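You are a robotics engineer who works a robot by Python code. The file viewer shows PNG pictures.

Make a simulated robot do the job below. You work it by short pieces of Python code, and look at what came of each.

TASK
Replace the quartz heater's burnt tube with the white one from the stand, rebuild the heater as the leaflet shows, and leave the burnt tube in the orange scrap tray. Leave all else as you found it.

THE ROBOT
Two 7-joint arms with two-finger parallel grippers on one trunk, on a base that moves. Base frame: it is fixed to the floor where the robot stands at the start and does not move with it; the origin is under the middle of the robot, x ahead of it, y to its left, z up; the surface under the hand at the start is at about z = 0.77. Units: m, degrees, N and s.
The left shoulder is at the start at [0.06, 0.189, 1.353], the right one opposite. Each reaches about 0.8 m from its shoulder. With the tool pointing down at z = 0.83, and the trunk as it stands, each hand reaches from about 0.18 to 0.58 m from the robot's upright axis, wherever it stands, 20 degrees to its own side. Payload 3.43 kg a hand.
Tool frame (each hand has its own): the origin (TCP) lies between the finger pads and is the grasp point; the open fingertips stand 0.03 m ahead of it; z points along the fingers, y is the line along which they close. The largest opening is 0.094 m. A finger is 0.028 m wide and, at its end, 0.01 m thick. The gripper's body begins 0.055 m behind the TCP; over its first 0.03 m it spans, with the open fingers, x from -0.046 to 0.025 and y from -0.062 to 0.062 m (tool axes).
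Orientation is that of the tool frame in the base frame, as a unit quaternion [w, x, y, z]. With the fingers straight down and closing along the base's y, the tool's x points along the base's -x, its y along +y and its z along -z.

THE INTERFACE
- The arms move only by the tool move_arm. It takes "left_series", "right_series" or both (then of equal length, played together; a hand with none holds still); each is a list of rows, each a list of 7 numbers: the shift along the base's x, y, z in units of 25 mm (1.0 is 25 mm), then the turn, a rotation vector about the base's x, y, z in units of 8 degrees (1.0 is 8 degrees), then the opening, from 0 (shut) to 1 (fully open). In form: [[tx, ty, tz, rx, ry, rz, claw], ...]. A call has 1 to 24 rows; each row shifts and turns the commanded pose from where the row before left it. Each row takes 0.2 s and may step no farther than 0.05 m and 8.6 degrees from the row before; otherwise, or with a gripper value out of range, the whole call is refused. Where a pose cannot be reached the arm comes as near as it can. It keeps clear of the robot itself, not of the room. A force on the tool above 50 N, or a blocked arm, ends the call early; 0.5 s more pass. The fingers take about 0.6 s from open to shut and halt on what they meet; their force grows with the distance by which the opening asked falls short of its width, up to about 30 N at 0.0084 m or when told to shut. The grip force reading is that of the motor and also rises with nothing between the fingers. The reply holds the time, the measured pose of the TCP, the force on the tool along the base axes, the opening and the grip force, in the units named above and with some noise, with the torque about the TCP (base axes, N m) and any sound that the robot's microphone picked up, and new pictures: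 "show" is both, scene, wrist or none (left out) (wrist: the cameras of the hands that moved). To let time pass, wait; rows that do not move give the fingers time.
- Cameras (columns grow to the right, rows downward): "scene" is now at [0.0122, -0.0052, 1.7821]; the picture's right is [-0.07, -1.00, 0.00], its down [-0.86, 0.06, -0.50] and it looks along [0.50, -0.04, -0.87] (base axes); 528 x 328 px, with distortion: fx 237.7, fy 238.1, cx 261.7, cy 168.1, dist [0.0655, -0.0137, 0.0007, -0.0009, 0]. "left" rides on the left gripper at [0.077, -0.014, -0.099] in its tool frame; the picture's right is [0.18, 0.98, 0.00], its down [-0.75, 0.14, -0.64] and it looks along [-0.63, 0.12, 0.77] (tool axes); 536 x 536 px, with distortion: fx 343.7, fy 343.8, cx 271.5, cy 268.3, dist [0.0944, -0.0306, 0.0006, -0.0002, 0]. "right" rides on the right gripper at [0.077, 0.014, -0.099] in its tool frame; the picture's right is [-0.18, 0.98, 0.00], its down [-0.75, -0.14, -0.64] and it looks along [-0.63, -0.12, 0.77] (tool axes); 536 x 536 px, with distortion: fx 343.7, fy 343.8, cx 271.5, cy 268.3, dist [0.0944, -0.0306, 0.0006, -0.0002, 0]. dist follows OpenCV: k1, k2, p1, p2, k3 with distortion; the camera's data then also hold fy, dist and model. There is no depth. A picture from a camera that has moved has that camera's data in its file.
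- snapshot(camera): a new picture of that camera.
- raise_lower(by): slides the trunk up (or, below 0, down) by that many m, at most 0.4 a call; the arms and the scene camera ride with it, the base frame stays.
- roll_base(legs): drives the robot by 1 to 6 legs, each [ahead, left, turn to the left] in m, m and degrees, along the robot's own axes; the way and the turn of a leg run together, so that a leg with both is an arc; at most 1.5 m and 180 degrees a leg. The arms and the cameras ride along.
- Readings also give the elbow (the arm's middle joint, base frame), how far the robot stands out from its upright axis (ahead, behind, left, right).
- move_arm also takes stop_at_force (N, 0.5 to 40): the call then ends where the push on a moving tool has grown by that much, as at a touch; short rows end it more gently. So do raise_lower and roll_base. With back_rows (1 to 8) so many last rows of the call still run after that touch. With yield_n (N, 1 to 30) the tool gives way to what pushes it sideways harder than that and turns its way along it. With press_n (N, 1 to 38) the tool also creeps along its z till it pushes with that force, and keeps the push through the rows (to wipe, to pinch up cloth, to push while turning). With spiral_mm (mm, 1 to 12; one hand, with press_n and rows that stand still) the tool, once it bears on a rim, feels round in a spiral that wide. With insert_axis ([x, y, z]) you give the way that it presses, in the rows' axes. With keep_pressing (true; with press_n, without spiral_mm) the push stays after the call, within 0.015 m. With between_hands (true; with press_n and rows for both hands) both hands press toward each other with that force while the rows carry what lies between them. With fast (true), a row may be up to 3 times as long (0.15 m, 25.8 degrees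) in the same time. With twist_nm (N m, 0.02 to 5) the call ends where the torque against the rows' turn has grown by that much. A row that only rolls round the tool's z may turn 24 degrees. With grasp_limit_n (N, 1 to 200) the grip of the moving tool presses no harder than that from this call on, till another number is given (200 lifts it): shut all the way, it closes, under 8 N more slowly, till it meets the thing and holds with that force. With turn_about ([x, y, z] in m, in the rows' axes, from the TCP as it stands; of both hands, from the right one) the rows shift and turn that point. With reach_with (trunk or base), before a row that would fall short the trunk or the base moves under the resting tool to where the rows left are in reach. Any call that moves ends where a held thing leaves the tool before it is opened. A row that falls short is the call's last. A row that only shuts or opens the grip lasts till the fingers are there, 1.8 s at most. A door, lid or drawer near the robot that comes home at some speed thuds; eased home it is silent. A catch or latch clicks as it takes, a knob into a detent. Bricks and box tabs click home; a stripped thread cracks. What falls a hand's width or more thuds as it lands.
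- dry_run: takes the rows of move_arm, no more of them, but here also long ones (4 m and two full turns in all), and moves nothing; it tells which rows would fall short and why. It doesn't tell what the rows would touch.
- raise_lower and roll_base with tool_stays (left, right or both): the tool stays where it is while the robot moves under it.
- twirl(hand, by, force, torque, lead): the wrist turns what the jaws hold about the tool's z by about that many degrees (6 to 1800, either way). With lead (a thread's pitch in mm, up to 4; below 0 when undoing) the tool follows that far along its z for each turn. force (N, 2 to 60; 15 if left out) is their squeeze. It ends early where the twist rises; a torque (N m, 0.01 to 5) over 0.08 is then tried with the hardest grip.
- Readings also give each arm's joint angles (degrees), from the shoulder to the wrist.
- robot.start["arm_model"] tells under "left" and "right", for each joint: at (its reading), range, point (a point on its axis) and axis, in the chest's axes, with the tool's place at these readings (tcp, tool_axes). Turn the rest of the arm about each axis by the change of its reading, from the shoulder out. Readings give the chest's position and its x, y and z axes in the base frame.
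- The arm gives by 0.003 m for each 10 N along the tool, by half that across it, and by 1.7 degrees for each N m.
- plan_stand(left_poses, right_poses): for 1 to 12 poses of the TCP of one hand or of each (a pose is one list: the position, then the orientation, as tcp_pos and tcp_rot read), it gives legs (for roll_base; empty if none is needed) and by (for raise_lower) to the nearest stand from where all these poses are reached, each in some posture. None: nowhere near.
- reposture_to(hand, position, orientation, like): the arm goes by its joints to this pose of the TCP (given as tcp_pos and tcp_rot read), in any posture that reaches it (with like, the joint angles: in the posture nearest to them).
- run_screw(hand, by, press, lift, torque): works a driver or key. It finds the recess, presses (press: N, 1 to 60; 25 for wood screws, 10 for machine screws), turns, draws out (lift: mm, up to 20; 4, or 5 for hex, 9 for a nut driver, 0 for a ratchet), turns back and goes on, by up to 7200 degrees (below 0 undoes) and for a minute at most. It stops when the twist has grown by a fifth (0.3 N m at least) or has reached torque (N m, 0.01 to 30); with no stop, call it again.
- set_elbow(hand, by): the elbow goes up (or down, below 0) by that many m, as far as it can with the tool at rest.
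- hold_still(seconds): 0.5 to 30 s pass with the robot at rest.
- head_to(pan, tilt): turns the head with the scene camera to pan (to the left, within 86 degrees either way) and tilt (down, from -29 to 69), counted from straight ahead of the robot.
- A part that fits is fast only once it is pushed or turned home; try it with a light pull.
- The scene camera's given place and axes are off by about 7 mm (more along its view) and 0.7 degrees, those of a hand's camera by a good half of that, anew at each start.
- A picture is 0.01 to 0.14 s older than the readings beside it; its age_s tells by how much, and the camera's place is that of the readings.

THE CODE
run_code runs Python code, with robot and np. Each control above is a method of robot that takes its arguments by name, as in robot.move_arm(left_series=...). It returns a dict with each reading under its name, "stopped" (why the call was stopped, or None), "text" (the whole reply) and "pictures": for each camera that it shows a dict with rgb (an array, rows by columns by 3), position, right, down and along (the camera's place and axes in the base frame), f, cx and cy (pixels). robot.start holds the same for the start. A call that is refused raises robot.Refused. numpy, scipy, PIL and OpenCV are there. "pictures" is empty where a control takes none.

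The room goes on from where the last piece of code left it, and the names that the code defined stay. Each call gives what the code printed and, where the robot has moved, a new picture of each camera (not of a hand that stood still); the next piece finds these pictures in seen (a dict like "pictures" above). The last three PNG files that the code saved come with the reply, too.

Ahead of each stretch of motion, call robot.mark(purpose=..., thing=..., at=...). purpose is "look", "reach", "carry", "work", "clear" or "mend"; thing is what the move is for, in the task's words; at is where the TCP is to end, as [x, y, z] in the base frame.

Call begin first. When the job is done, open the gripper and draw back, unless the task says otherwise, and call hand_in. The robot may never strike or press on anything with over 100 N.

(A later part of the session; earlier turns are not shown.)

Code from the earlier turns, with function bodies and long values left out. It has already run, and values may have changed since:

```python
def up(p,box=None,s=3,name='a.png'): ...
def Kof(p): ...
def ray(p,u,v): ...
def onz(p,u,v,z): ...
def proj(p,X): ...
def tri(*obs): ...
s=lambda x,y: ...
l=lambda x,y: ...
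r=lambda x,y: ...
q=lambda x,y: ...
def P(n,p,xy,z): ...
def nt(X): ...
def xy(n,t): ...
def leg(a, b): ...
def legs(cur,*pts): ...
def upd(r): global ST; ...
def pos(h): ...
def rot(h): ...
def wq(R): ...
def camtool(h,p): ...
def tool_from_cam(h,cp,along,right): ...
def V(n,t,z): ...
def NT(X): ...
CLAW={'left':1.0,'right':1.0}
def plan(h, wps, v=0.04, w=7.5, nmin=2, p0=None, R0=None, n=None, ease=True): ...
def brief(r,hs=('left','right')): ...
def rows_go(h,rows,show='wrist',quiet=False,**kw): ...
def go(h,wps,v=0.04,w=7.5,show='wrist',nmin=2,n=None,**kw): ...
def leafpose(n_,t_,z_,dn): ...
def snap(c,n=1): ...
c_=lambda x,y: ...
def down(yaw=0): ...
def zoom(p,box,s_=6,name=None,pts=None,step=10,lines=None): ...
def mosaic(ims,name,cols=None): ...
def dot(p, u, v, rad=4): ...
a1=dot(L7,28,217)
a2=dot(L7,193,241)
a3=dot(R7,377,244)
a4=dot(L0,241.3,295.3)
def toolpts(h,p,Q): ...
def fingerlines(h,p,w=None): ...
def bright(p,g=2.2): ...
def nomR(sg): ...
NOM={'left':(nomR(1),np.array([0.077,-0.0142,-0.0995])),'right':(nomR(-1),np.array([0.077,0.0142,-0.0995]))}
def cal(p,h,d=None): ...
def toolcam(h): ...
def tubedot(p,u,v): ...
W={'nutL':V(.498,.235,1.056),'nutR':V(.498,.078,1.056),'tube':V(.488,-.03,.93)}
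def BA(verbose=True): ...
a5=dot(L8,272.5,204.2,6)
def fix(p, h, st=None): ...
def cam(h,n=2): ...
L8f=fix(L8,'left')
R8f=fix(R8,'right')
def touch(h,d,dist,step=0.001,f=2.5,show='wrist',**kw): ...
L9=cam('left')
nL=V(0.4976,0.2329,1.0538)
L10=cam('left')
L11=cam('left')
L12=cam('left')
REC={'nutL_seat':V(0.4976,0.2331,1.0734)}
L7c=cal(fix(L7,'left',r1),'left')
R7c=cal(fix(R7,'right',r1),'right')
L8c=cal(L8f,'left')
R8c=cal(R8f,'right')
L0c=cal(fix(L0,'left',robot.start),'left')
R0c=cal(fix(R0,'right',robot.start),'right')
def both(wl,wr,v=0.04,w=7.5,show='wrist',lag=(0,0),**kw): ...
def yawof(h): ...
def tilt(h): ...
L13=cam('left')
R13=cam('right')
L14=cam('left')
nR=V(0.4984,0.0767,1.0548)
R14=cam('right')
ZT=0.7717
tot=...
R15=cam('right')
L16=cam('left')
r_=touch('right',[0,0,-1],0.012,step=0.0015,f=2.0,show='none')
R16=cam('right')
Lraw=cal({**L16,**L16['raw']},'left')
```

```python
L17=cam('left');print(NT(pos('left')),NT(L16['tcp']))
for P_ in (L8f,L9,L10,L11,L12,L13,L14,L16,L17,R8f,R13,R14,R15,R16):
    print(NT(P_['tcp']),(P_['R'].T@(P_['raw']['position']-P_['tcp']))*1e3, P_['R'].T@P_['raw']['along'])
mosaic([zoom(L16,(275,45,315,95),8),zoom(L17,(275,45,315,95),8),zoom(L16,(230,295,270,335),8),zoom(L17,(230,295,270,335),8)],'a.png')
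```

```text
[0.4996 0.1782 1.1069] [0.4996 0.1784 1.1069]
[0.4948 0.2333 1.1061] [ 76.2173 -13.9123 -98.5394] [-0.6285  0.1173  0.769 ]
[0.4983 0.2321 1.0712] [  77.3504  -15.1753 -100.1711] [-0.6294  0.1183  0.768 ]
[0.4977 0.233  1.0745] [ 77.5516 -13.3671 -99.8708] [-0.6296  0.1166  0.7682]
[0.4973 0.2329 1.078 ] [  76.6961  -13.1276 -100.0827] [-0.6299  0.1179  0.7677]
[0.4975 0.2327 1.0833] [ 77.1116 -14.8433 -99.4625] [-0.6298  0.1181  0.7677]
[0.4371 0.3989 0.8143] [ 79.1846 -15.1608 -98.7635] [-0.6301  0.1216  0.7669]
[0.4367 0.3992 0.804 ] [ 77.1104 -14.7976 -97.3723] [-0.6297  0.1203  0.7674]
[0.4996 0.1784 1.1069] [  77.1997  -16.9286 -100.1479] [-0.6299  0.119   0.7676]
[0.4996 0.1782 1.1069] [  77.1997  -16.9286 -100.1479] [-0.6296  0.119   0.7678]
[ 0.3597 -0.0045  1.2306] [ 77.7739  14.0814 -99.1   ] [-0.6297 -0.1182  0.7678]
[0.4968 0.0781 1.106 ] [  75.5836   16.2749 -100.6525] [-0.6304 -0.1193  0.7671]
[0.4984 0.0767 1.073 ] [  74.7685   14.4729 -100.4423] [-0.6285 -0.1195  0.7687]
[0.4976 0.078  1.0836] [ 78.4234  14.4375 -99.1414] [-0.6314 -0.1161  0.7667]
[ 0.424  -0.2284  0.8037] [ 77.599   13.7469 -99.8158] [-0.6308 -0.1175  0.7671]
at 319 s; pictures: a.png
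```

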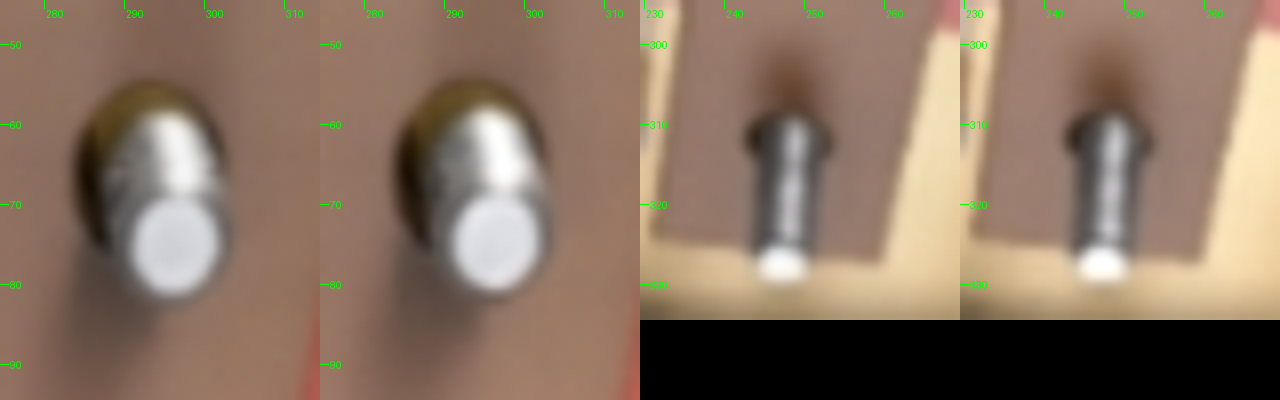

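```python
def uncal(p,h):
    C,o=NOM[h];q_=dict(p);q_['position']=p['tcp']+p['R']@o;q_['right'],q_['down'],q_['along']=(p['R']@C).T;return q_
def disc(p,u,v,rad=16,fr=0.55):
    a=p['rgb'].astype(float); b=a[...,2]-0.5*a[...,0]; Y,X=np.mgrid[:b.shape[0],:b.shape[1]]
    m=((X-u)**2+(Y-v)**2<=rad**2); c=b[int(v)-1:int(v)+2,int(u)-1:int(u)+2].mean(); lo=np.percentile(b[m],15)
    from scipy import ndimage as ni
    lab,_=ni.label(m&(b>lo+fr*(c-lo))); k=lab==lab[int(v),int(u)]
    return round(X[k].mean(),2),round(Y[k].mean(),2)
tb=[(R0c,(303,201),10),(R7c,(265,191),10),(R8c,(267,191),10),(R13,(114,120),18),(R14,(98,133),20),(R15,(443,90),22)]
tbo=[(p,disc(p,*uv,rad)) for p,uv,rad in tb]+[(L0c,disc(L0c,38,166,12)),(L16,(222.7,311.0))]
mosaic([zoom(p,(u-25,v-25,u+25,v+25),6,pts=[(u,v)]) for p,(u,v) in tbo],'a.png',4)
U=uncal
OBS={'nutL':[(U(L0c,'left'),'left',a4,1.0),(U(L7c,'left'),'left',a2,.7),(U(L8c,'left'),'left',a5,.7),(U(L9,'left'),'left',(277.05,238.72),.9),(U(L16,'left'),'left',(296.4,75.3),1.3)],
     'nutR':[(U(L7c,'left'),'left',a1,.8),(U(R7c,'right'),'right',a3,.7),(U(R8c,'right'),'right',(378.22,243.84),.7),(U(R13,'right'),'right',(267.52,193.71),.7),(U(R14,'right'),'right',(270.13,227.7),.9),(U(L16,'left'),'left',(247.4,327.4),1.0)],
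     'tube':[(U(p,'right' if i<6 else 'left'),'right' if i<6 else 'left',uv,.8) for i,(p,uv) in enumerate(tbo)],
     'plate':[(U(p,'left'),'left',uv,.8) for p,uv in[(L7c,(355.5,228.3)),(L8c,(446,207.9)),(L0c,(352,273.3)),(L10,(460.8,217.8))]],
     'hcorner':[(U(p,'left'),'left',uv,1.) for p,uv in[(L8c,(306.3,175.2)),(L9,(316,204.3)),(L10,(313.5,202.3)),(L16,(273.8,13.8))]]}
PRI={'hcorner':lambda X:np.array([(X[2]-1.041)/.0005]),'plate':lambda X:np.array([(X[2]-.774)/.001])}
BA()
```

```text
DL [-1.499  -3.3126 -5.8078 -2.2225 -1.8045  4.7223] [ 0.7067  1.1856 -0.5213  2.3038  2.3125  0.8649] geo [ 0.0135  0.0301  0.0006  0.024  -0.0635  0.0216  0.0393] rms 0.6934250920997012
nutL [0.4978 0.2328 1.0542] sd [0.5061 0.2332 1.082 ]
nutR [0.4991 0.0768 1.0537] sd [0.4243 0.2846 0.981 ]
tube [ 0.4794 -0.0324  0.9431] sd [0.324  0.4515 1.0826]
plate [0.6188 0.5073 0.774 ] sd [1.3598 1.185  0.9793]
hcorner [0.4861 0.248  1.0409] sd [0.3269 0.2664 0.4653]
prior [-0.6 -1.3 -2.3 -0.4 -0.4  0.9  0.3  0.5 -0.2  0.5  0.5  0.2  0.   0.1
  0.8]
tipleft [ 1.1 -0.  -0.1  1.3  0.4  0.   0.7  0.1]
boltleft [-0.1 -0.3  0.1 -0.3  0.3  0.  -0.1  0.1]
tipright [-0.4 -0.4 -0.1  0.5 -0.   0.4 -0.6 -1.7]
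boltright [ 0.3  0.3 -0.2 -0.2 -0.3  0.2  0.2  0.2]
nutL [ 0.6 -0.7  0.2  0.8 -1.2 -0.4 -0.2  0.8 -0.6 -1.4]
nutR [ 0.1  0.1 -0.7 -0.2 -1.  -0.6  0.8  0.5  0.2  0.3 -1.3 -0. ]
tube [-0.1  1.9  0.4  0.3 -0.4  0.   1.  -0.2  0.3 -0.2  1.1 -0.5  1.1 -0.9
 -2.3  0.1]
plate [-0.5  0.  -0.7 -0.1  0.7 -0.5  0.7  0.4 -0. ]
hcorner [-1.5  0.6 -0.   0.6  0.3 -0.5 -0.6 -0.7 -0.2]
at 319 s; pictures: a.png
```

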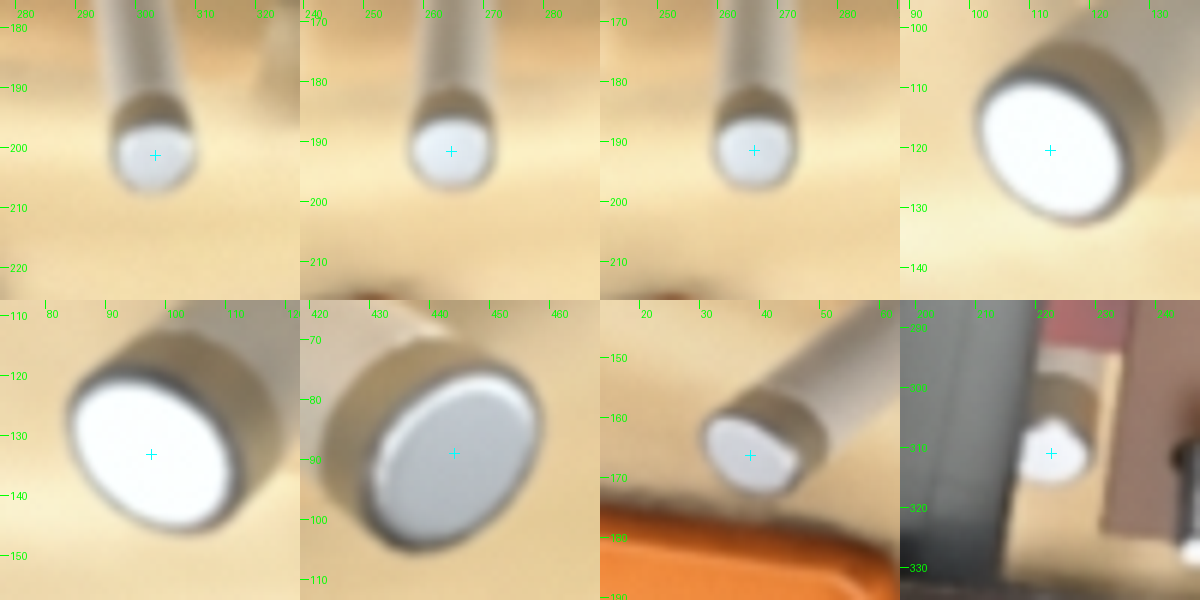

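```python
def recal(p,h): return cal(uncal(p,h),h)
L16=recal(L16,'left')
hc=[NT(onz(L16,*uv,1.041)) for uv in[(273.8,13.8),(327.2,25.5),(231,323.5),(259.7,327)]];print(hc)
RL=W['nutL'].copy();RR=W['nutR'].copy();HY=0.5
def line_n(t): a,b=NT(RL),NT(RR); return a[0]+(b[0]-a[0])*(t-a[1])/(b[1]-a[1])
robot.mark(purpose='clear',thing='right thumb nut',at=V(0.44,-0.18,1.03).tolist())
r_=rows_go('right',[[0,0,0,0,0,0,0.45]],show='none',quiet=True)
R17=cam('right')
robot.mark(purpose='reach',thing='handle',at=V(line_n(.178),0.178,1.0635).tolist())
r_=both([(V(line_n(.178),0.178,1.0635),down(-90+HY),0.36)],[(pos('right')+[0,0,0.05],down(90)),(V(0.44,-0.18,1.03),down(90))],show='none')
print(yawof('left'),tilt('left'))
L18=cam('left');zoom(L18,(130,0,420,340),3.5,'a.png',pts=proj(L18,[RL,RR]),step=20)
```

```text
[array([0.4863, 0.2478, 1.041 ]), array([0.5075, 0.248 , 1.041 ]), array([0.489 , 0.0641, 1.041 ]), array([0.5104, 0.0639, 1.041 ])]
left nt [0.4961 0.178  1.0643] F [-0.3, -0.5, 0.0] T [0.02, 0.01, 0.0] w 0.0348 g 0.0 J [-19.0, 39.9, 32.1, 80.0, -0.3, 27.8, -70.1]
right nt [ 0.4393 -0.1796  1.0288] F [-0.3, -0.3, 0.2] T [-0.03, 0.02, 0.01] w 0.042 g 0.0 J [18.5, 36.0, 41.0, 87.3, -1.6, 15.5, -106.7]
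 * left joints allow a turn about the tool's z of : [100.0, -240.0]
 * right joints allow a turn about the tool's z of : [280.0, -60.0]
-89.4675059854584 [0.0581 0.2494]
at 322 s; pictures: scene, right, left, a.png
```

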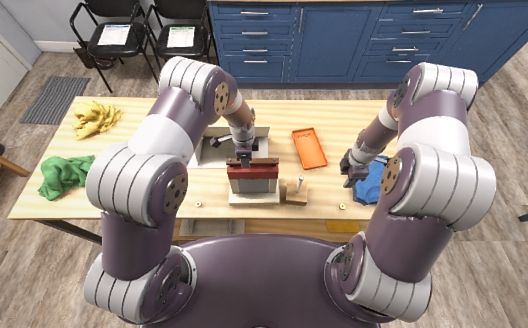

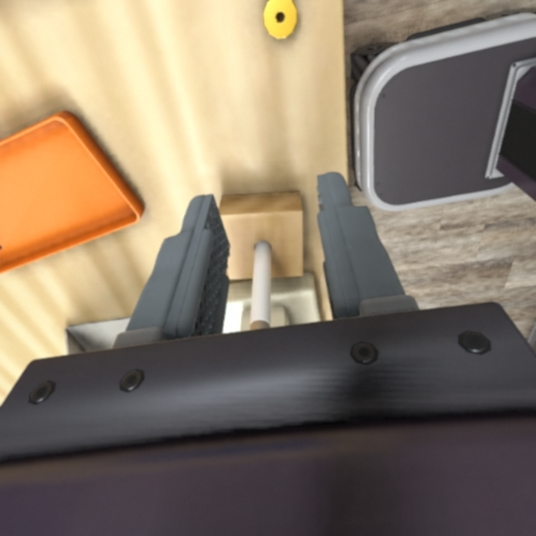

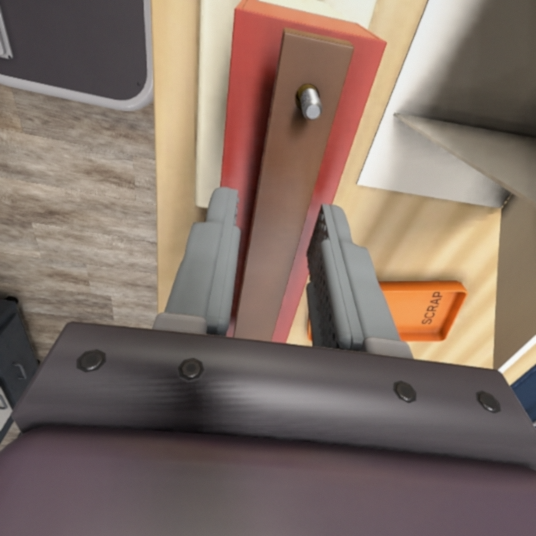

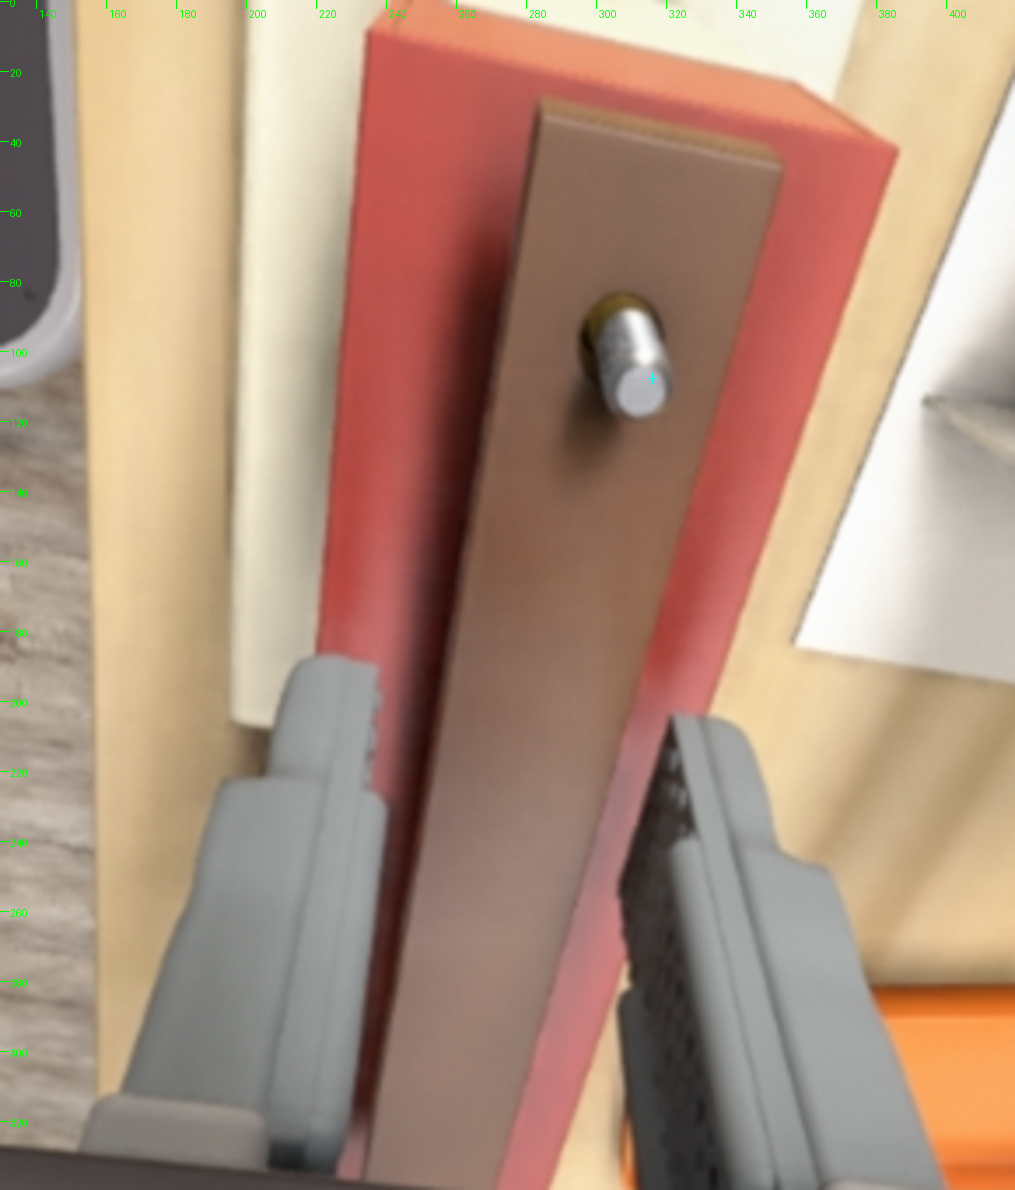

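```python
def blend(p,h,al):
    q_=uncal(p,h); q_['position']=(1-al)*q_['position']+al*p['raw']['position']
    for k in('right','down','along'): q_[k]=.5*q_[k]+.5*p['raw'][k]
    return q_
OBS['nutL'].append((U(L18,'left'),'left',(312.3,111.3),1.5))
OBS['hcorner'].append((U(L18,'left'),'left',(283.2,32.3),1.5))
OBS0={k:list(v) for k,v in OBS.items()}
for al in(0,.3,.5,.7,1):
    OBS={k:[(blend(p,h,al),h,uv,sg) for p,h,uv,sg in v] for k,v in OBS0.items()}
    print('alpha',al);BA(False)
```

```text
alpha 0
DL [-1.3763 -3.6836 -5.5704 -3.6097 -2.7551  4.743 ] [ 0.6568  0.8199 -0.2687  0.8396  2.532   0.9813] geo [ 0.0135  0.0303  0.0005  0.0242 -0.0632  0.0215  0.0392] rms 0.7570870746305481
nutL [0.4971 0.2325 1.0547] sd [0.3687 0.2186 0.9201]
nutR [0.499  0.0767 1.0534] sd [0.4216 0.284  0.9637]
tube [ 0.4793 -0.0325  0.9429] sd [0.3236 0.4503 1.0671]
plate [0.6186 0.5064 0.774 ] sd [1.3499 1.1717 0.9792]
hcorner [0.4856 0.2478 1.041 ] sd [0.2741 0.2546 0.4615]
alpha 0.3
DL [-1.2432 -4.0465 -5.3514 -4.649  -2.9584  4.3056] [ 0.5314  0.4102 -0.1066 -0.4062  2.9153  1.3332] geo [ 0.0136  0.0307  0.0005  0.0247 -0.0631  0.0214  0.039 ] rms 0.5909624605696415
nutL [0.4967 0.2326 1.0549] sd [0.3676 0.218  0.9165]
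nutR [0.4991 0.0771 1.0537] sd [0.4215 0.2833 0.9625]
tube [ 0.4798 -0.0322  0.9429] sd [0.3234 0.4495 1.0644]
plate [0.6188 0.5065 0.7739] sd [1.3499 1.171  0.9792]
hcorner [0.4852 0.2479 1.0411] sd [0.2735 0.2542 0.4614]
alpha 0.5
DL [-1.156  -4.2799 -5.2356 -5.3361 -3.0778  4.0236] [ 0.4496  0.146  -0.0275 -1.2361  3.1558  1.5676] geo [ 0.0136  0.0309  0.0005  0.025  -0.063   0.0213  0.0389] rms 0.6028768761925001
nutL [0.4965 0.2327 1.0549] sd [0.367  0.2177 0.9144]
nutR [0.4992 0.0773 1.0539] sd [0.4215 0.2829 0.9618]
tube [ 0.4801 -0.0321  0.943 ] sd [0.3233 0.449  1.0628]
plate [0.6189 0.5066 0.7739] sd [1.3499 1.1706 0.9791]
hcorner [0.4849 0.2479 1.0412] sd [0.2731 0.254  0.4614]
alpha 0.7
DL [-1.0703 -4.5062 -5.1447 -6.0186 -3.1838  3.7494] [ 0.3692 -0.1108  0.0278 -2.0654  3.3838  1.8018] geo [ 0.0136  0.0311  0.0005  0.0253 -0.063   0.0212  0.0387] rms 0.7134877366689818
nutL [0.4963 0.2328 1.055 ] sd [0.3665 0.2175 0.9124]
nutR [0.4993 0.0775 1.0541] sd [0.4216 0.2826 0.9612]
tube [ 0.4804 -0.0319  0.943 ] sd [0.3232 0.4485 1.0612]
plate [0.6189 0.5068 0.7739] sd [1.3501 1.1702 0.9791]
hcorner [0.4847 0.248  1.0413] sd [0.2728 0.2538 0.4613]
alpha 1
DL [-0.9445 -4.832  -5.0566 -7.0336 -3.316   3.3532] [ 0.2515 -0.4816  0.0645 -3.3079  3.7013  2.1527] geo [ 0.0136  0.0314  0.0006  0.0258 -0.0629  0.0211  0.0385] rms 0.9872204962614493
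nutL [0.4959 0.2329 1.0551] sd [0.3659 0.2172 0.9097]
nutR [0.4994 0.0778 1.0544] sd [0.4217 0.2821 0.9605]
tube [ 0.4808 -0.0317  0.943 ] sd [0.3231 0.4479 1.0591]
plate [0.6191 0.507  0.7739] sd [1.3504 1.17   0.979 ]
hcorner [0.4843 0.2482 1.0414] sd [0.2724 0.2536 0.4613]
at 322 s; pictures: none, as the robot has not moved
```

```python
AL=0.4
OBS={k:[(blend(p,h,AL),h,uv,sg) for p,h,uv,sg in v] for k,v in OBS0.items()};BA(False)
RL=W['nutL'].copy();RR=W['nutR'].copy();HY=0.8
def recal(p,h): 
    q_=blend(p,h,AL); q_['fus']=q_['position']-p['R']@NOM[h][1]; return cal(q_,h)
def cam(h,n=2): return recal(fix(snap(h,n),h),h)
EST={h:cam(h,1)['fus'] for h in('left','right')}
def track(h,rows,r):
    d=np.array(rows)[:,:3].sum(0)*0.025 if rows is not None else np.zeros(3); m=cam(h,1)['fus']
    if rows is None: EST[h]=.5*(EST[h]+m); return
    if r['stopped'] and np.linalg.norm(d)>1e-6:
        u=d/np.linalg.norm(d); e=EST[h]+u*((m-EST[h])@u)
    else: e=EST[h]+d
    EST[h]=m if np.linalg.norm(e-m)>0.005 else .5*(e+m)
_plan=plan
def plan(h,wps,v=0.04,w=7.5,nmin=2,p0=None,R0=None,n=None,ease=True): return _plan(h,wps,v,w,nmin,EST[h] if p0 is None else p0,R0,n,ease)
def brief(r,hs=('left','right')):
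    if r.get('stopped'): print('STOPPED',r['stopped'][:200])
    for h in hs:
        print(h,'est',NT(EST[h]),'read',NT(np.array(r[h+'_tcp_pos'])),'yaw %.2f'%yawof(h),'tilt',tilt(h).round(2),'F',r.get(h+'_mean force',r[h+'_ft_force']),'T',r[h+'_wrist_torque'],'w',r[h+'_gripper_width'],'g',r[h+'_grasp_force'])
    known=('stopped','text','clock','pictures','trunk travel left (down, up)','robot x, y, heading','stands out','chest position','chest axes','head pan, tilt')
    for k in r:
        if k not in known and 'joints allow' not in k and not k.startswith('stopped in') and not(k.startswith(('left_','right_')) and k.split('_',1)[1] in('tcp_pos','tcp_rot','ft_force','wrist_torque','gripper_width','grasp_force','joint angles','elbow','mean force')): print(' *',k,':',r[k])
def rows_go(h,rows,show='none',quiet=False,**kw):
    for i in range(0,len(rows),24):
        r=upd(robot.move_arm(**{h+'_series':rows[i:i+24]},show='none',**kw))
        if r['stopped']: break
    CLAW[h]=rows[-1][6]; track(h,rows,r)
    if not quiet: brief(r,(h,))
    return r
def both(wl,wr,v=0.04,w=7.5,show='none',lag=(0,0),**kw):
    a=plan('left',wl,v,w);b=plan('right',wr,v,w)
    N=max(len(a)+lag[0],len(b)+lag[1])
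    a=[[0,0,0,0,0,0,CLAW['left']]]*lag[0]+plan('left',wl,v,w,n=N-lag[0]);b=[[0,0,0,0,0,0,CLAW['right']]]*lag[1]+plan('right',wr,v,w,n=N-lag[1])
    for i in range(0,N,24):
        r=upd(robot.move_arm(left_series=a[i:i+24],right_series=b[i:i+24],show='none',**kw))
        if r['stopped']: break
    CLAW['left']=a[-1][6];CLAW['right']=b[-1][6];track('left',a,r);track('right',b,r);brief(r);return r
def grip(h,c,**kw): return rows_go(h,[[0,0,0,0,0,0,c]],**kw)
def up_(h,dz): return EST[h]+[0,0,dz]
print(NT(EST['left']),line_n(.178))
r_=grip('left',0.0,grasp_limit_n=20)
L19=cam('left');REC['handle_seat']=(EST['left'].copy(),rot('left'))
zoom(L19,(230,0,400,140),6,'a.png',pts=proj(L19,[RL]),step=20)
```

```text
DL [-1.1994 -4.1641 -5.2904 -4.9931 -3.0197  4.1636] [ 0.4904  0.2772 -0.0641 -0.8212  3.0371  1.4504] geo [ 0.0136  0.0308  0.0005  0.0248 -0.063   0.0214  0.0389] rms 0.5830551864093263
nutL [0.4966 0.2326 1.0549] sd [0.3673 0.2179 0.9154]
nutR [0.4992 0.0772 1.0538] sd [0.4215 0.2831 0.9622]
tube [ 0.4799 -0.0321  0.9429] sd [0.3233 0.4492 1.0636]
plate [0.6188 0.5066 0.7739] sd [1.3499 1.1707 0.9791]
hcorner [0.4851 0.2479 1.0412] sd [0.2733 0.2541 0.4614]
[0.4955 0.1783 1.0645] 0.49749895089794754
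left est [0.4963 0.1784 1.0643] read [0.4976 0.1783 1.0646] yaw -89.39 tilt [-0.03  0.32] F [0.19, 0.09, 0.38] T [0.03, -0.02, -0.04] w 0.0214 g 13.8
at 322 s; pictures: scene, left, a.png
```

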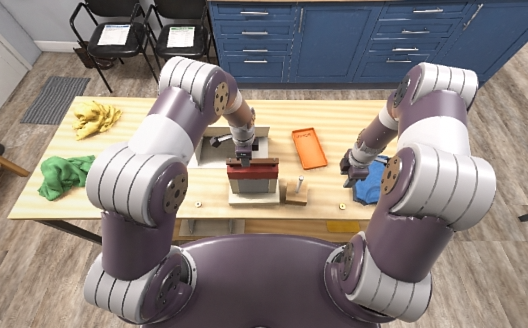

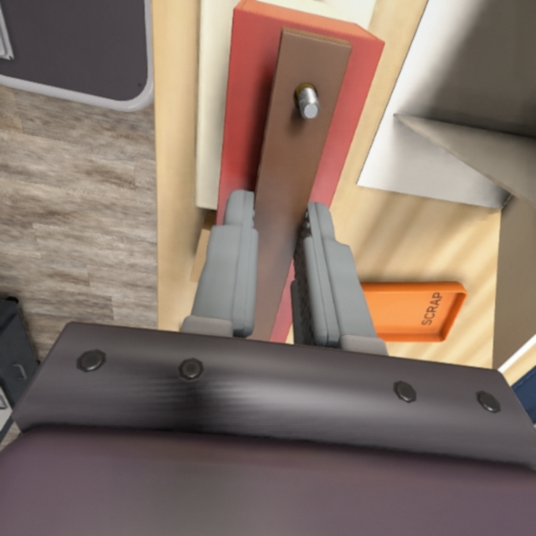

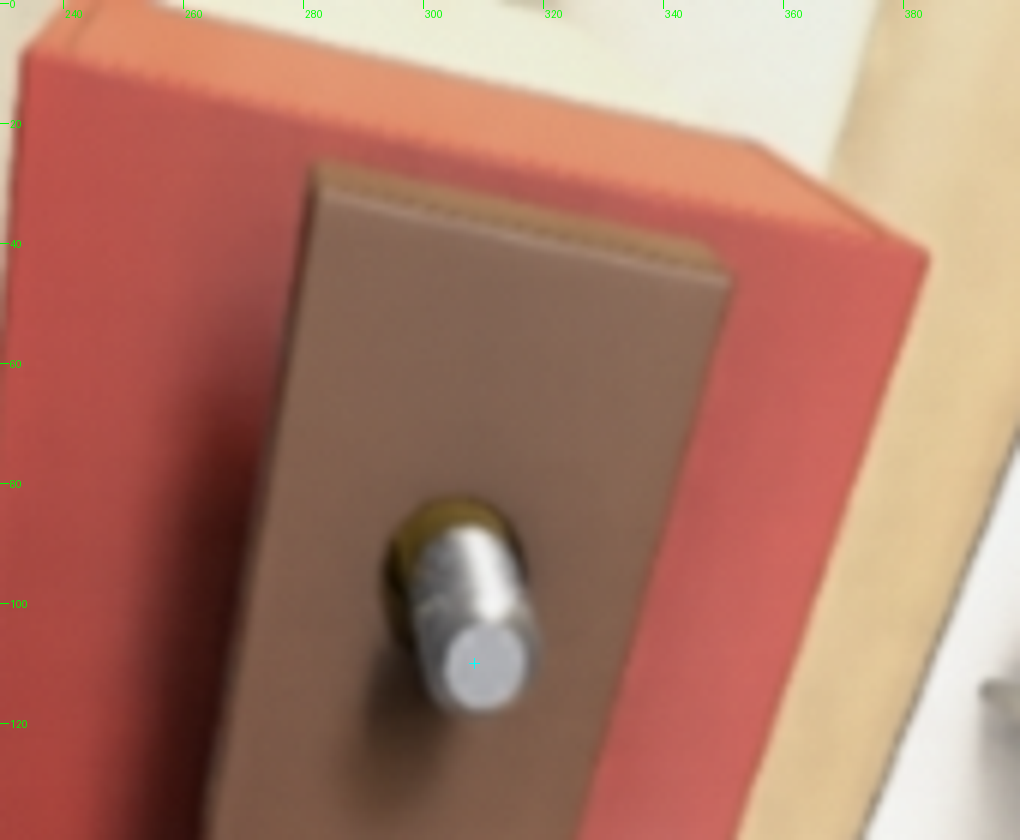

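```python
robot.mark(purpose='carry',thing='handle',at=V(0.535,0.43,ZT+0.033).tolist())
r_=go('left',[(up_('left',0.028),)],v=0.008,stop_at_force=8)
assert not r_['stopped']
L20=cam('left');REC['handle_up']=(EST['left'].copy(),rot('left'))
r_=both([(up_('left',0.02),down(-90+HY)),(V(0.51,0.39,1.11),),(V(0.535,0.43,1.0),),(V(0.535,0.43,ZT+0.033+0.007),down(-90+HY))],
        [(V(0.47,-0.08,1.115),down(90)),(RR+[0,0,0.045],down(90+HY),0.40)],lag=(0,4))
r_=touch('left',[0,0,-1],0.012,step=0.0015,f=2.0)
assert r_['stopped']
L21=cam('left');R21=cam('right');REC['handle_tab']=(EST['left'].copy(),rot('left'))
zoom(R21,(170,60,400,330),4,'a.png',pts=proj(R21,[RR,RL]),step=20)
mosaic([zoom(L20,(230,0,400,140),4,step=20),zoom(L21,(230,0,400,140),4,step=20)],'b.png')
```

```text
left est [0.4963 0.1785 1.0927] read [0.4966 0.1786 1.0931] yaw -89.39 tilt [-0.03  0.32] F [0.0, 0.1, -1.4] T [0.01, -0.02, -0.04] w 0.0211 g 17.3
left est [0.5349 0.43   0.812 ] read [0.5356 0.4296 0.8119] yaw -89.23 tilt [-0.22 -0.27] F [0.4, 0.0, 0.4] T [0.04, -0.02, -0.02] w 0.0211 g 17.9
right est [0.4994 0.0775 1.0987] read [0.4989 0.0781 1.0986] yaw 90.77 tilt [ 0.25 -0.06] F [0.2, -0.2, -0.2] T [-0.05, -0.02, 0.01] w 0.0372 g 0.0
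STOPPED stopped in row 8 (left hand): the force on the tool changed by as much as was asked; the commanded pose now lies on the row's line, as far along as the tool got
left est [0.535  0.4302 0.8037] read [0.535  0.4302 0.8038] yaw -89.39 tilt [-0.15 -0.18] F [-0.1, -0.3, -0.3] T [0.08, -0.02, -0.02] w 0.0211 g 17.6
at 331 s; pictures: scene, right, left, a.png, b.png
```

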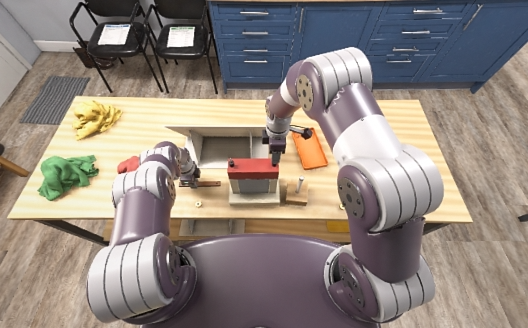

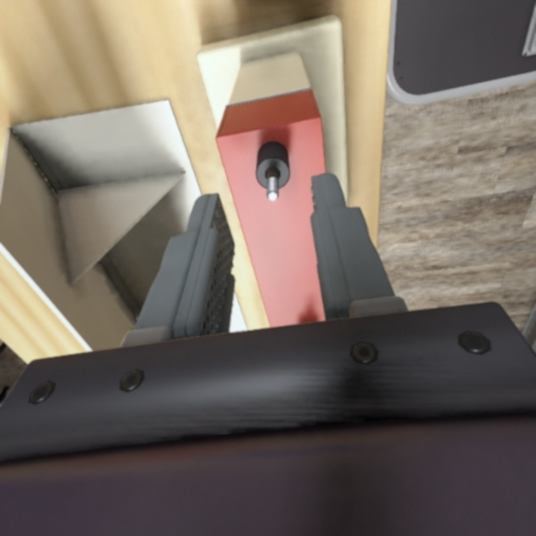

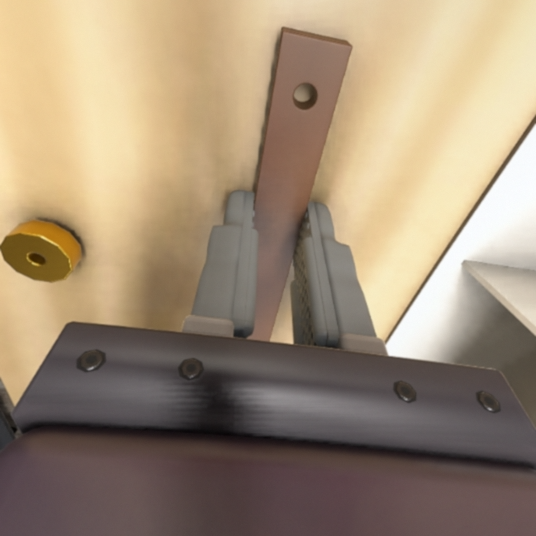

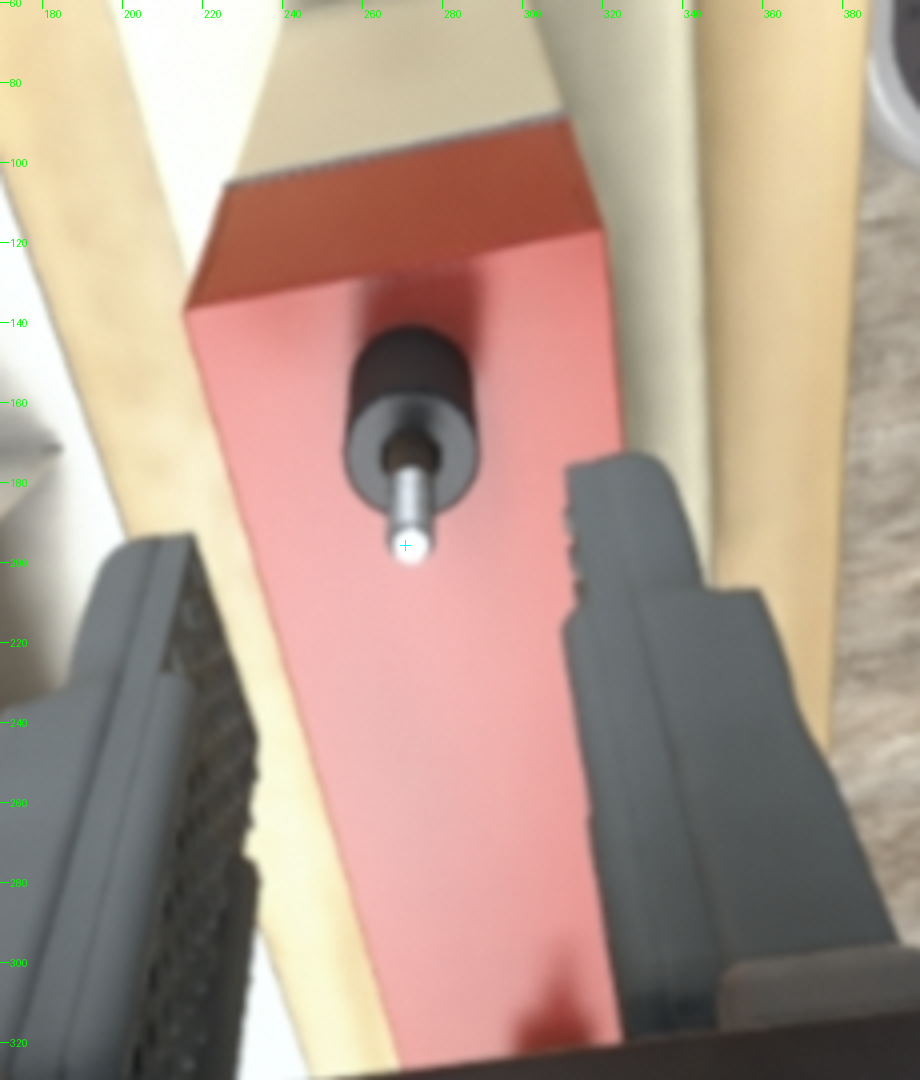

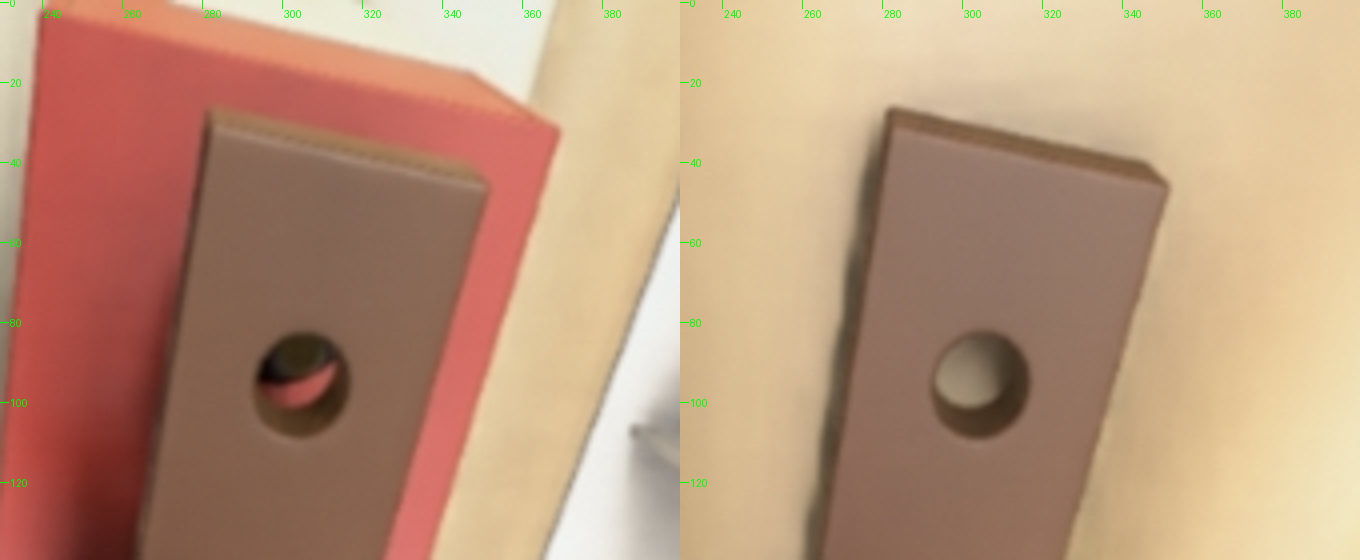

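```python
R13=recal(R13,'right');R14=recal(R14,'right');L8c=recal(L8c,'left');L16=recal(L16,'left');L18=recal(L18,'left');L9=recal(L9,'left');R15=recal(R15,'right')
def onaxis(p,u,v,X):
    o,d=ray(p,u,v); s_=(np.array(X[:2])-o[:2])@d[:2]/(d[:2]@d[:2]); return o+s_*d
print('rod',NT(onz(R21,272,195.7,1.054)))
print('spacer top',NT(onaxis(R21,272.3,172.8,RR)))
X,e=tri((R21,320.3,116.5),(R14,226.5,125.5),(R13,230,108));print('cover top near right',NT(X),e);zc=X[2]
X,e=tri((L18,234,8.5),(L8c,309,119.5),(L9,319.5,137));print('cover top near left',NT(X),e)
for z in (1.008,1.010,1.012):
    print(z,[NT(onz(p,*uv,z))[:2] for p,uv in[(R21,(320.3,116.5)),(R21,(215.5,137.3)),(L18,(234,8.5)),(L18,(386.3,42.3))]])
X=onz(R21,320.3,116.5,1.010);print('bottom',NT(onaxis(R21,311.3,89,X)))
X=onz(R21,215.5,137.3,1.010);print('bottom',NT(onaxis(R21,226,105.7,X)))
print('spacer dia',np.linalg.norm(onz(R21,255.3,172.8,1.032)-onz(R21,289.3,172.8,1.032)),'hole',np.linalg.norm(onz(R21,265,173,1.032)-onz(R21,279.5,173,1.032)))
print('spacer foot',NT(onz(R21,272,140.7,1.010)))
```

```text
rod [0.4986 0.0771 1.054 ]
spacer top [0.4985 0.0773 1.0294]
cover top near right [0.4705 0.0618 1.0069] [0.0003, 0.0004, 0.0005]
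cover top near left [0.4676 0.2476 1.0101] [0.0, 0.0003, 0.0003]
1.008 [array([0.4703, 0.0612]), array([0.527 , 0.0621]), array([0.4675, 0.2475]), array([0.525 , 0.2482])]
1.01 [array([0.4705, 0.0606]), array([0.5266, 0.0614]), array([0.4676, 0.2477]), array([0.5244, 0.2484])]
1.012 [array([0.4706, 0.0599]), array([0.5261, 0.0608]), array([0.4677, 0.2478]), array([0.5238, 0.2485])]
bottom [0.4705 0.0606 0.9559]
bottom [0.5265 0.0615 0.9528]
spacer dia 0.017320424776399133 hole 0.007390780314600165
spacer foot [0.497  0.0682 1.01  ]
at 331 s; pictures: none, as the robot has not moved
```

```python
RR=V(0.4989,0.0772,1.054)
robot.mark(purpose='clear',thing='handle',at=V(0.535,0.43,0.86).tolist())
r_=grip('left',0.38,quiet=True);L22=cam('left')
robot.mark(purpose='reach',thing='spacers',at=[RL[0],RL[1],1.044])
r_=go('left',[(up_('left',0.06),down(-90+HY)),(V(0.52,0.39,1.06),),(V(0.50,0.28,1.115),),([RL[0],RL[1],1.099],down(-90+HY),0.38)])
L23=cam('left');u=proj(L23,[*RL[:2],1.0545])[0]
zoom(L23,(190,100,360,270),5,'a.png',pts=[u],step=10)
print(robot.dry_run(left_series=plan('left',[([RL[0],RL[1],1.044],)],n=4),right_series=plan('right',[([RR[0],RR[1],1.044],)],n=4))['text'])
```

```text
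left est [0.4966 0.2328 1.0993] read [0.4964 0.2328 1.0993] yaw -89.39 tilt [0. 0.] F [0.6, -0.2, -0.1] T [-0.01, 0.01, 0.03] w 0.0361 g 0.1
every row is in reach
at 334 s; pictures: scene, left, a.png
```

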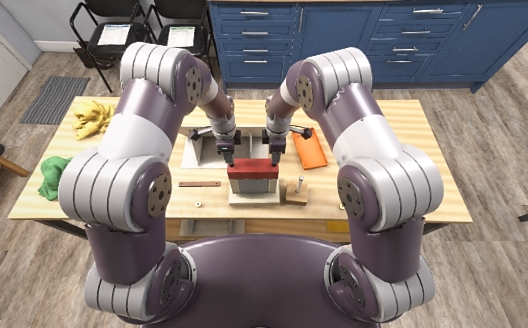

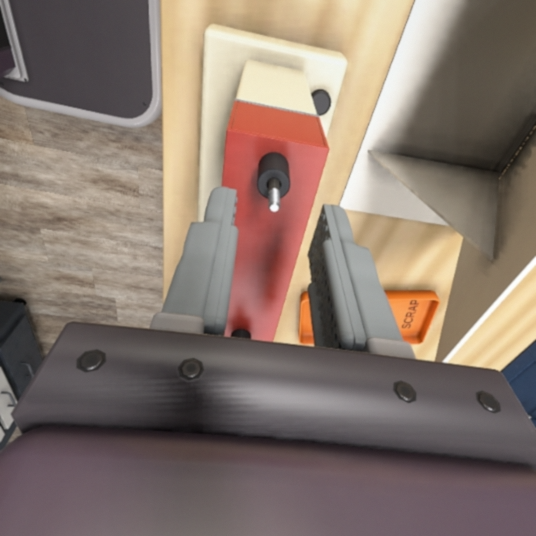

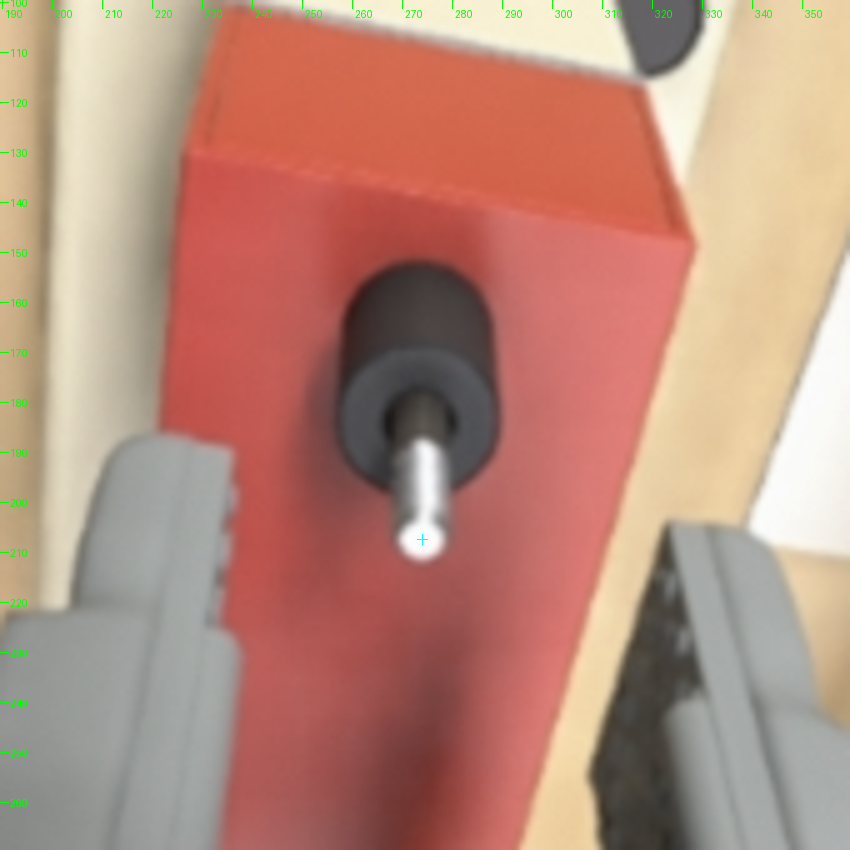

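```python
r_=both([([RL[0],RL[1],1.044],None,0.32)],[([RR[0],RR[1],1.044],None,0.32)],v=0.02)
def grip2(cl,cr,**kw):
    r=upd(robot.move_arm(left_series=[[0,0,0,0,0,0,cl]],right_series=[[0,0,0,0,0,0,cr]],show='none',**kw));CLAW['left']=cl;CLAW['right']=cr
    track('left',None,r);track('right',None,r);brief(r);return r
r_=grip2(0,0,grasp_limit_n=15)
L24=cam('left');R24=cam('right');REC['spL_seat']=(EST['left'].copy(),rot('left'));REC['spR_seat']=(EST['right'].copy(),rot('right'))
robot.mark(purpose='carry',thing='spacers',at=V(0.437,0.345,ZT+0.035).tolist())
r_=both([(up_('left',0.052),)],[(up_('right',0.052),)],v=0.012)
L25=cam('left');R25=cam('right')
mosaic([zoom(p,(210,150,340,280),4) for p in(L24,L25,R24,R25)],'a.png',2)
```

```text
left est [0.4963 0.2322 1.0436] read [0.4966 0.2312 1.0429] yaw -88.98 tilt [ 0.09 -0.07] F [0.1, -1.1, 0.5] T [-0.04, -0.01, 0.03] w 0.03 g 0.1
right est [0.4991 0.0777 1.0442] read [0.4992 0.0776 1.044 ] yaw 90.77 tilt [0.16 0.02] F [0.4, 0.0, 0.2] T [0.0, 0.02, -0.01] w 0.0305 g 0.1
left est [0.4963 0.2319 1.0435] read [0.4968 0.231  1.0431] yaw -88.98 tilt [ 0.25 -0.06] F [0.02, 0.01, -0.02] T [0.0, 0.0, -0.01] w 0.0175 g 14.3
right est [0.4993 0.0777 1.0446] read [0.4991 0.0773 1.0453] yaw 90.77 tilt [ 0.18 -0.15] F [-0.33, -0.05, -0.38] T [-0.03, -0.02, -0.01] w 0.0172 g 14.4
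left est [0.4968 0.2314 1.0954] read [0.4979 0.2304 1.0953] yaw -88.82 tilt [ 0.25 -0.06] F [-0.2, 0.0, 0.3] T [-0.01, 0.02, -0.01] w 0.0171 g 14.1
right est [0.4993 0.0773 1.0968] read [0.4993 0.0768 1.097 ] yaw 90.69 tilt [ 0.09 -0.07] F [0.5, 0.9, -0.6] T [0.05, -0.03, 0.0] w 0.0172 g 14.0
at 339 s; pictures: scene, right, left, a.png
```

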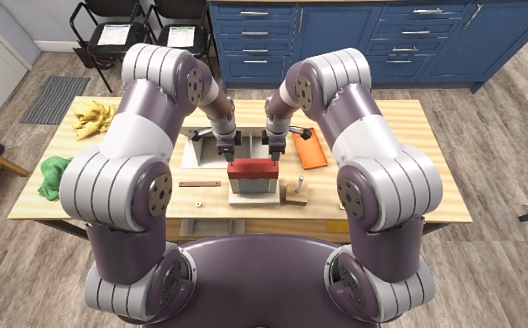

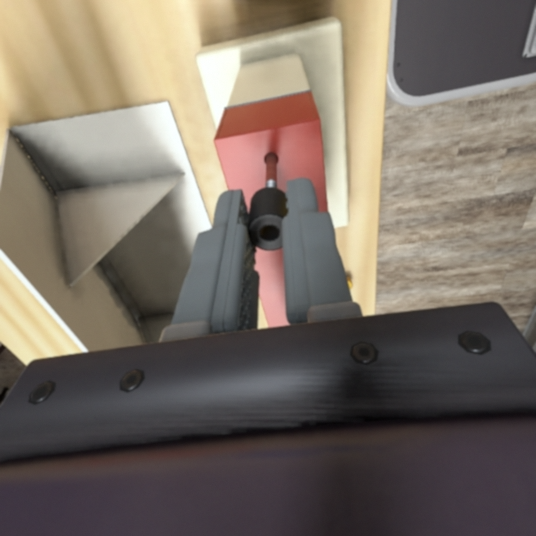

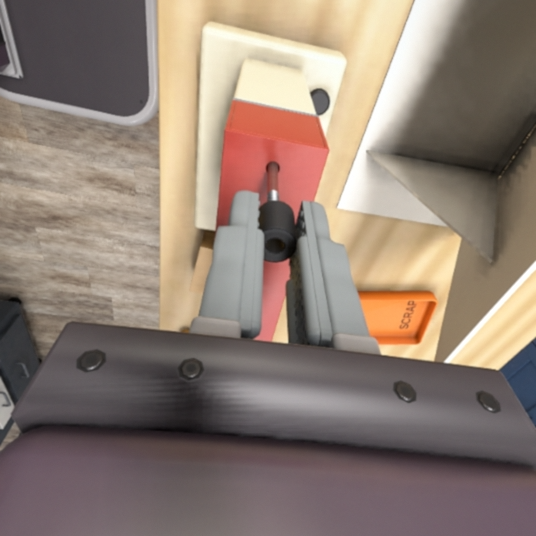

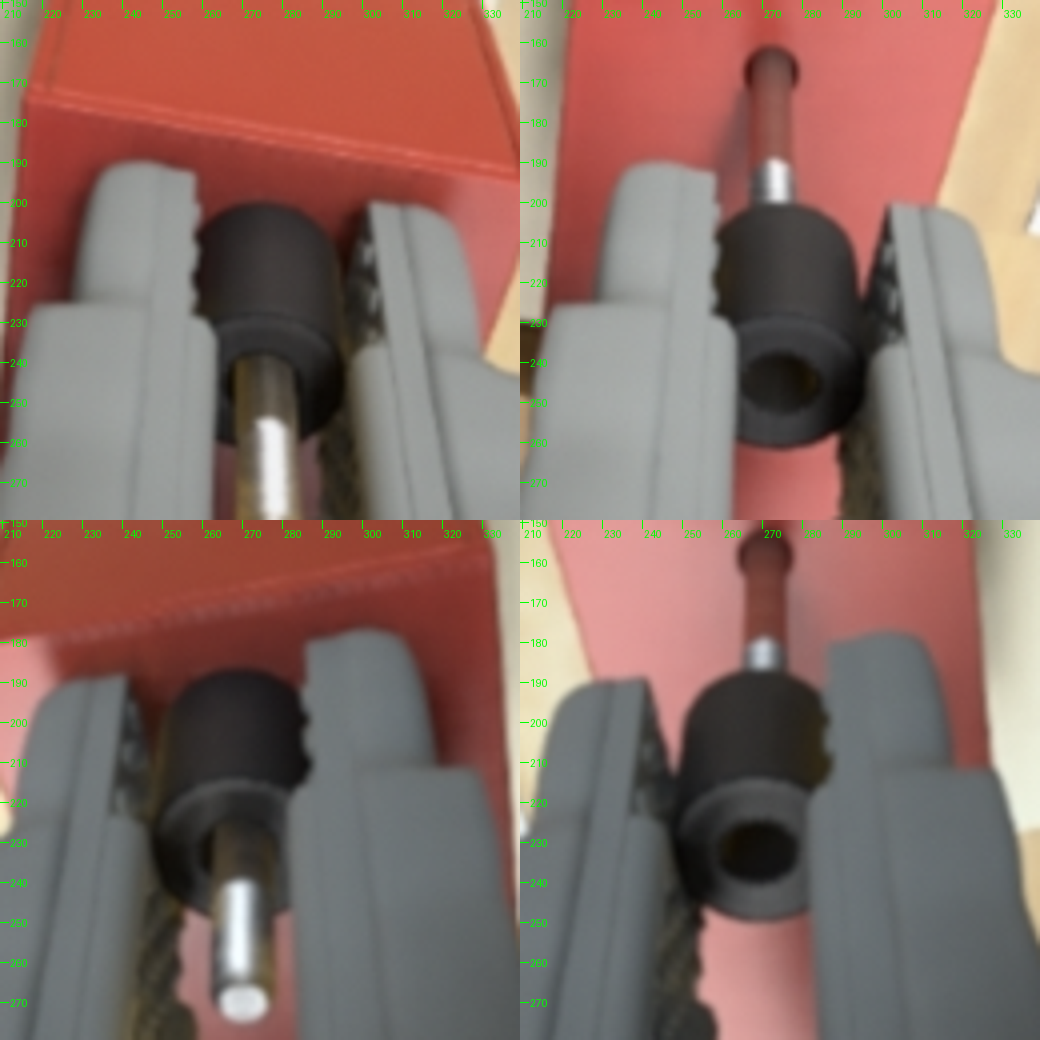

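```python
r_=both([(up_('left',0.012),),(V(0.47,0.335,1.09),),(V(0.437,0.35,0.95),),(V(0.437,0.35,ZT+0.0345+0.006),down(-90+HY))],
        [(up_('right',0.012),),(V(0.45,-0.13,1.09),),(V(0.425,-0.18,0.97),),(V(0.425,-0.18,ZT+0.0356+0.006),down(90+HY))])
def touch2(dist,step=0.0015,f=2.0):
    n=int(np.ceil(dist/step));a=[[0,0,-dist/n/.025,0,0,0,CLAW['left']]]*n;b=[[0,0,-dist/n/.025,0,0,0,CLAW['right']]]*n
    r=upd(robot.move_arm(left_series=a,right_series=b,stop_at_force=f,show='none'));track('left',a,r);track('right',b,r);brief(r);return r
r_=touch2(0.012)
L26=cam('left');R26=cam('right')
mosaic([zoom(p,(210,150,340,280),4) for p in(L26,R26)],'a.png',2)
```

```text
left est [0.4368 0.3501 0.812 ] read [0.4364 0.3501 0.8122] yaw -89.39 tilt [-0.07 -0.09] F [-0.2, 0.0, -0.5] T [0.02, 0.01, 0.0] w 0.0171 g 14.1
right est [ 0.4244 -0.18    0.8127] read [ 0.4236 -0.1799  0.812 ] yaw 90.69 tilt [0.16 0.02] F [-0.8, 0.2, -0.5] T [0.0, 0.01, 0.0] w 0.0172 g 14.1
STOPPED stopped in row 7 (left hand): the force on the tool changed by as much as was asked; the commanded pose now lies on the row's line, as far along as the tool got
left est [0.4367 0.3503 0.8041] read [0.4375 0.3498 0.8046] yaw -89.39 tilt [-0.07 -0.09] F [-0.3, 0.5, 0.2] T [0.01, -0.04, -0.04] w 0.0171 g 13.9
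right est [ 0.4238 -0.1799  0.8051] read [ 0.423  -0.1798  0.8047] yaw 90.69 tilt [0. 0.] F [-0.3, 0.4, 0.6] T [-0.03, 0.01, 0.01] w 0.0172 g 14.2
at 344 s; pictures: scene, right, left, a.png
```

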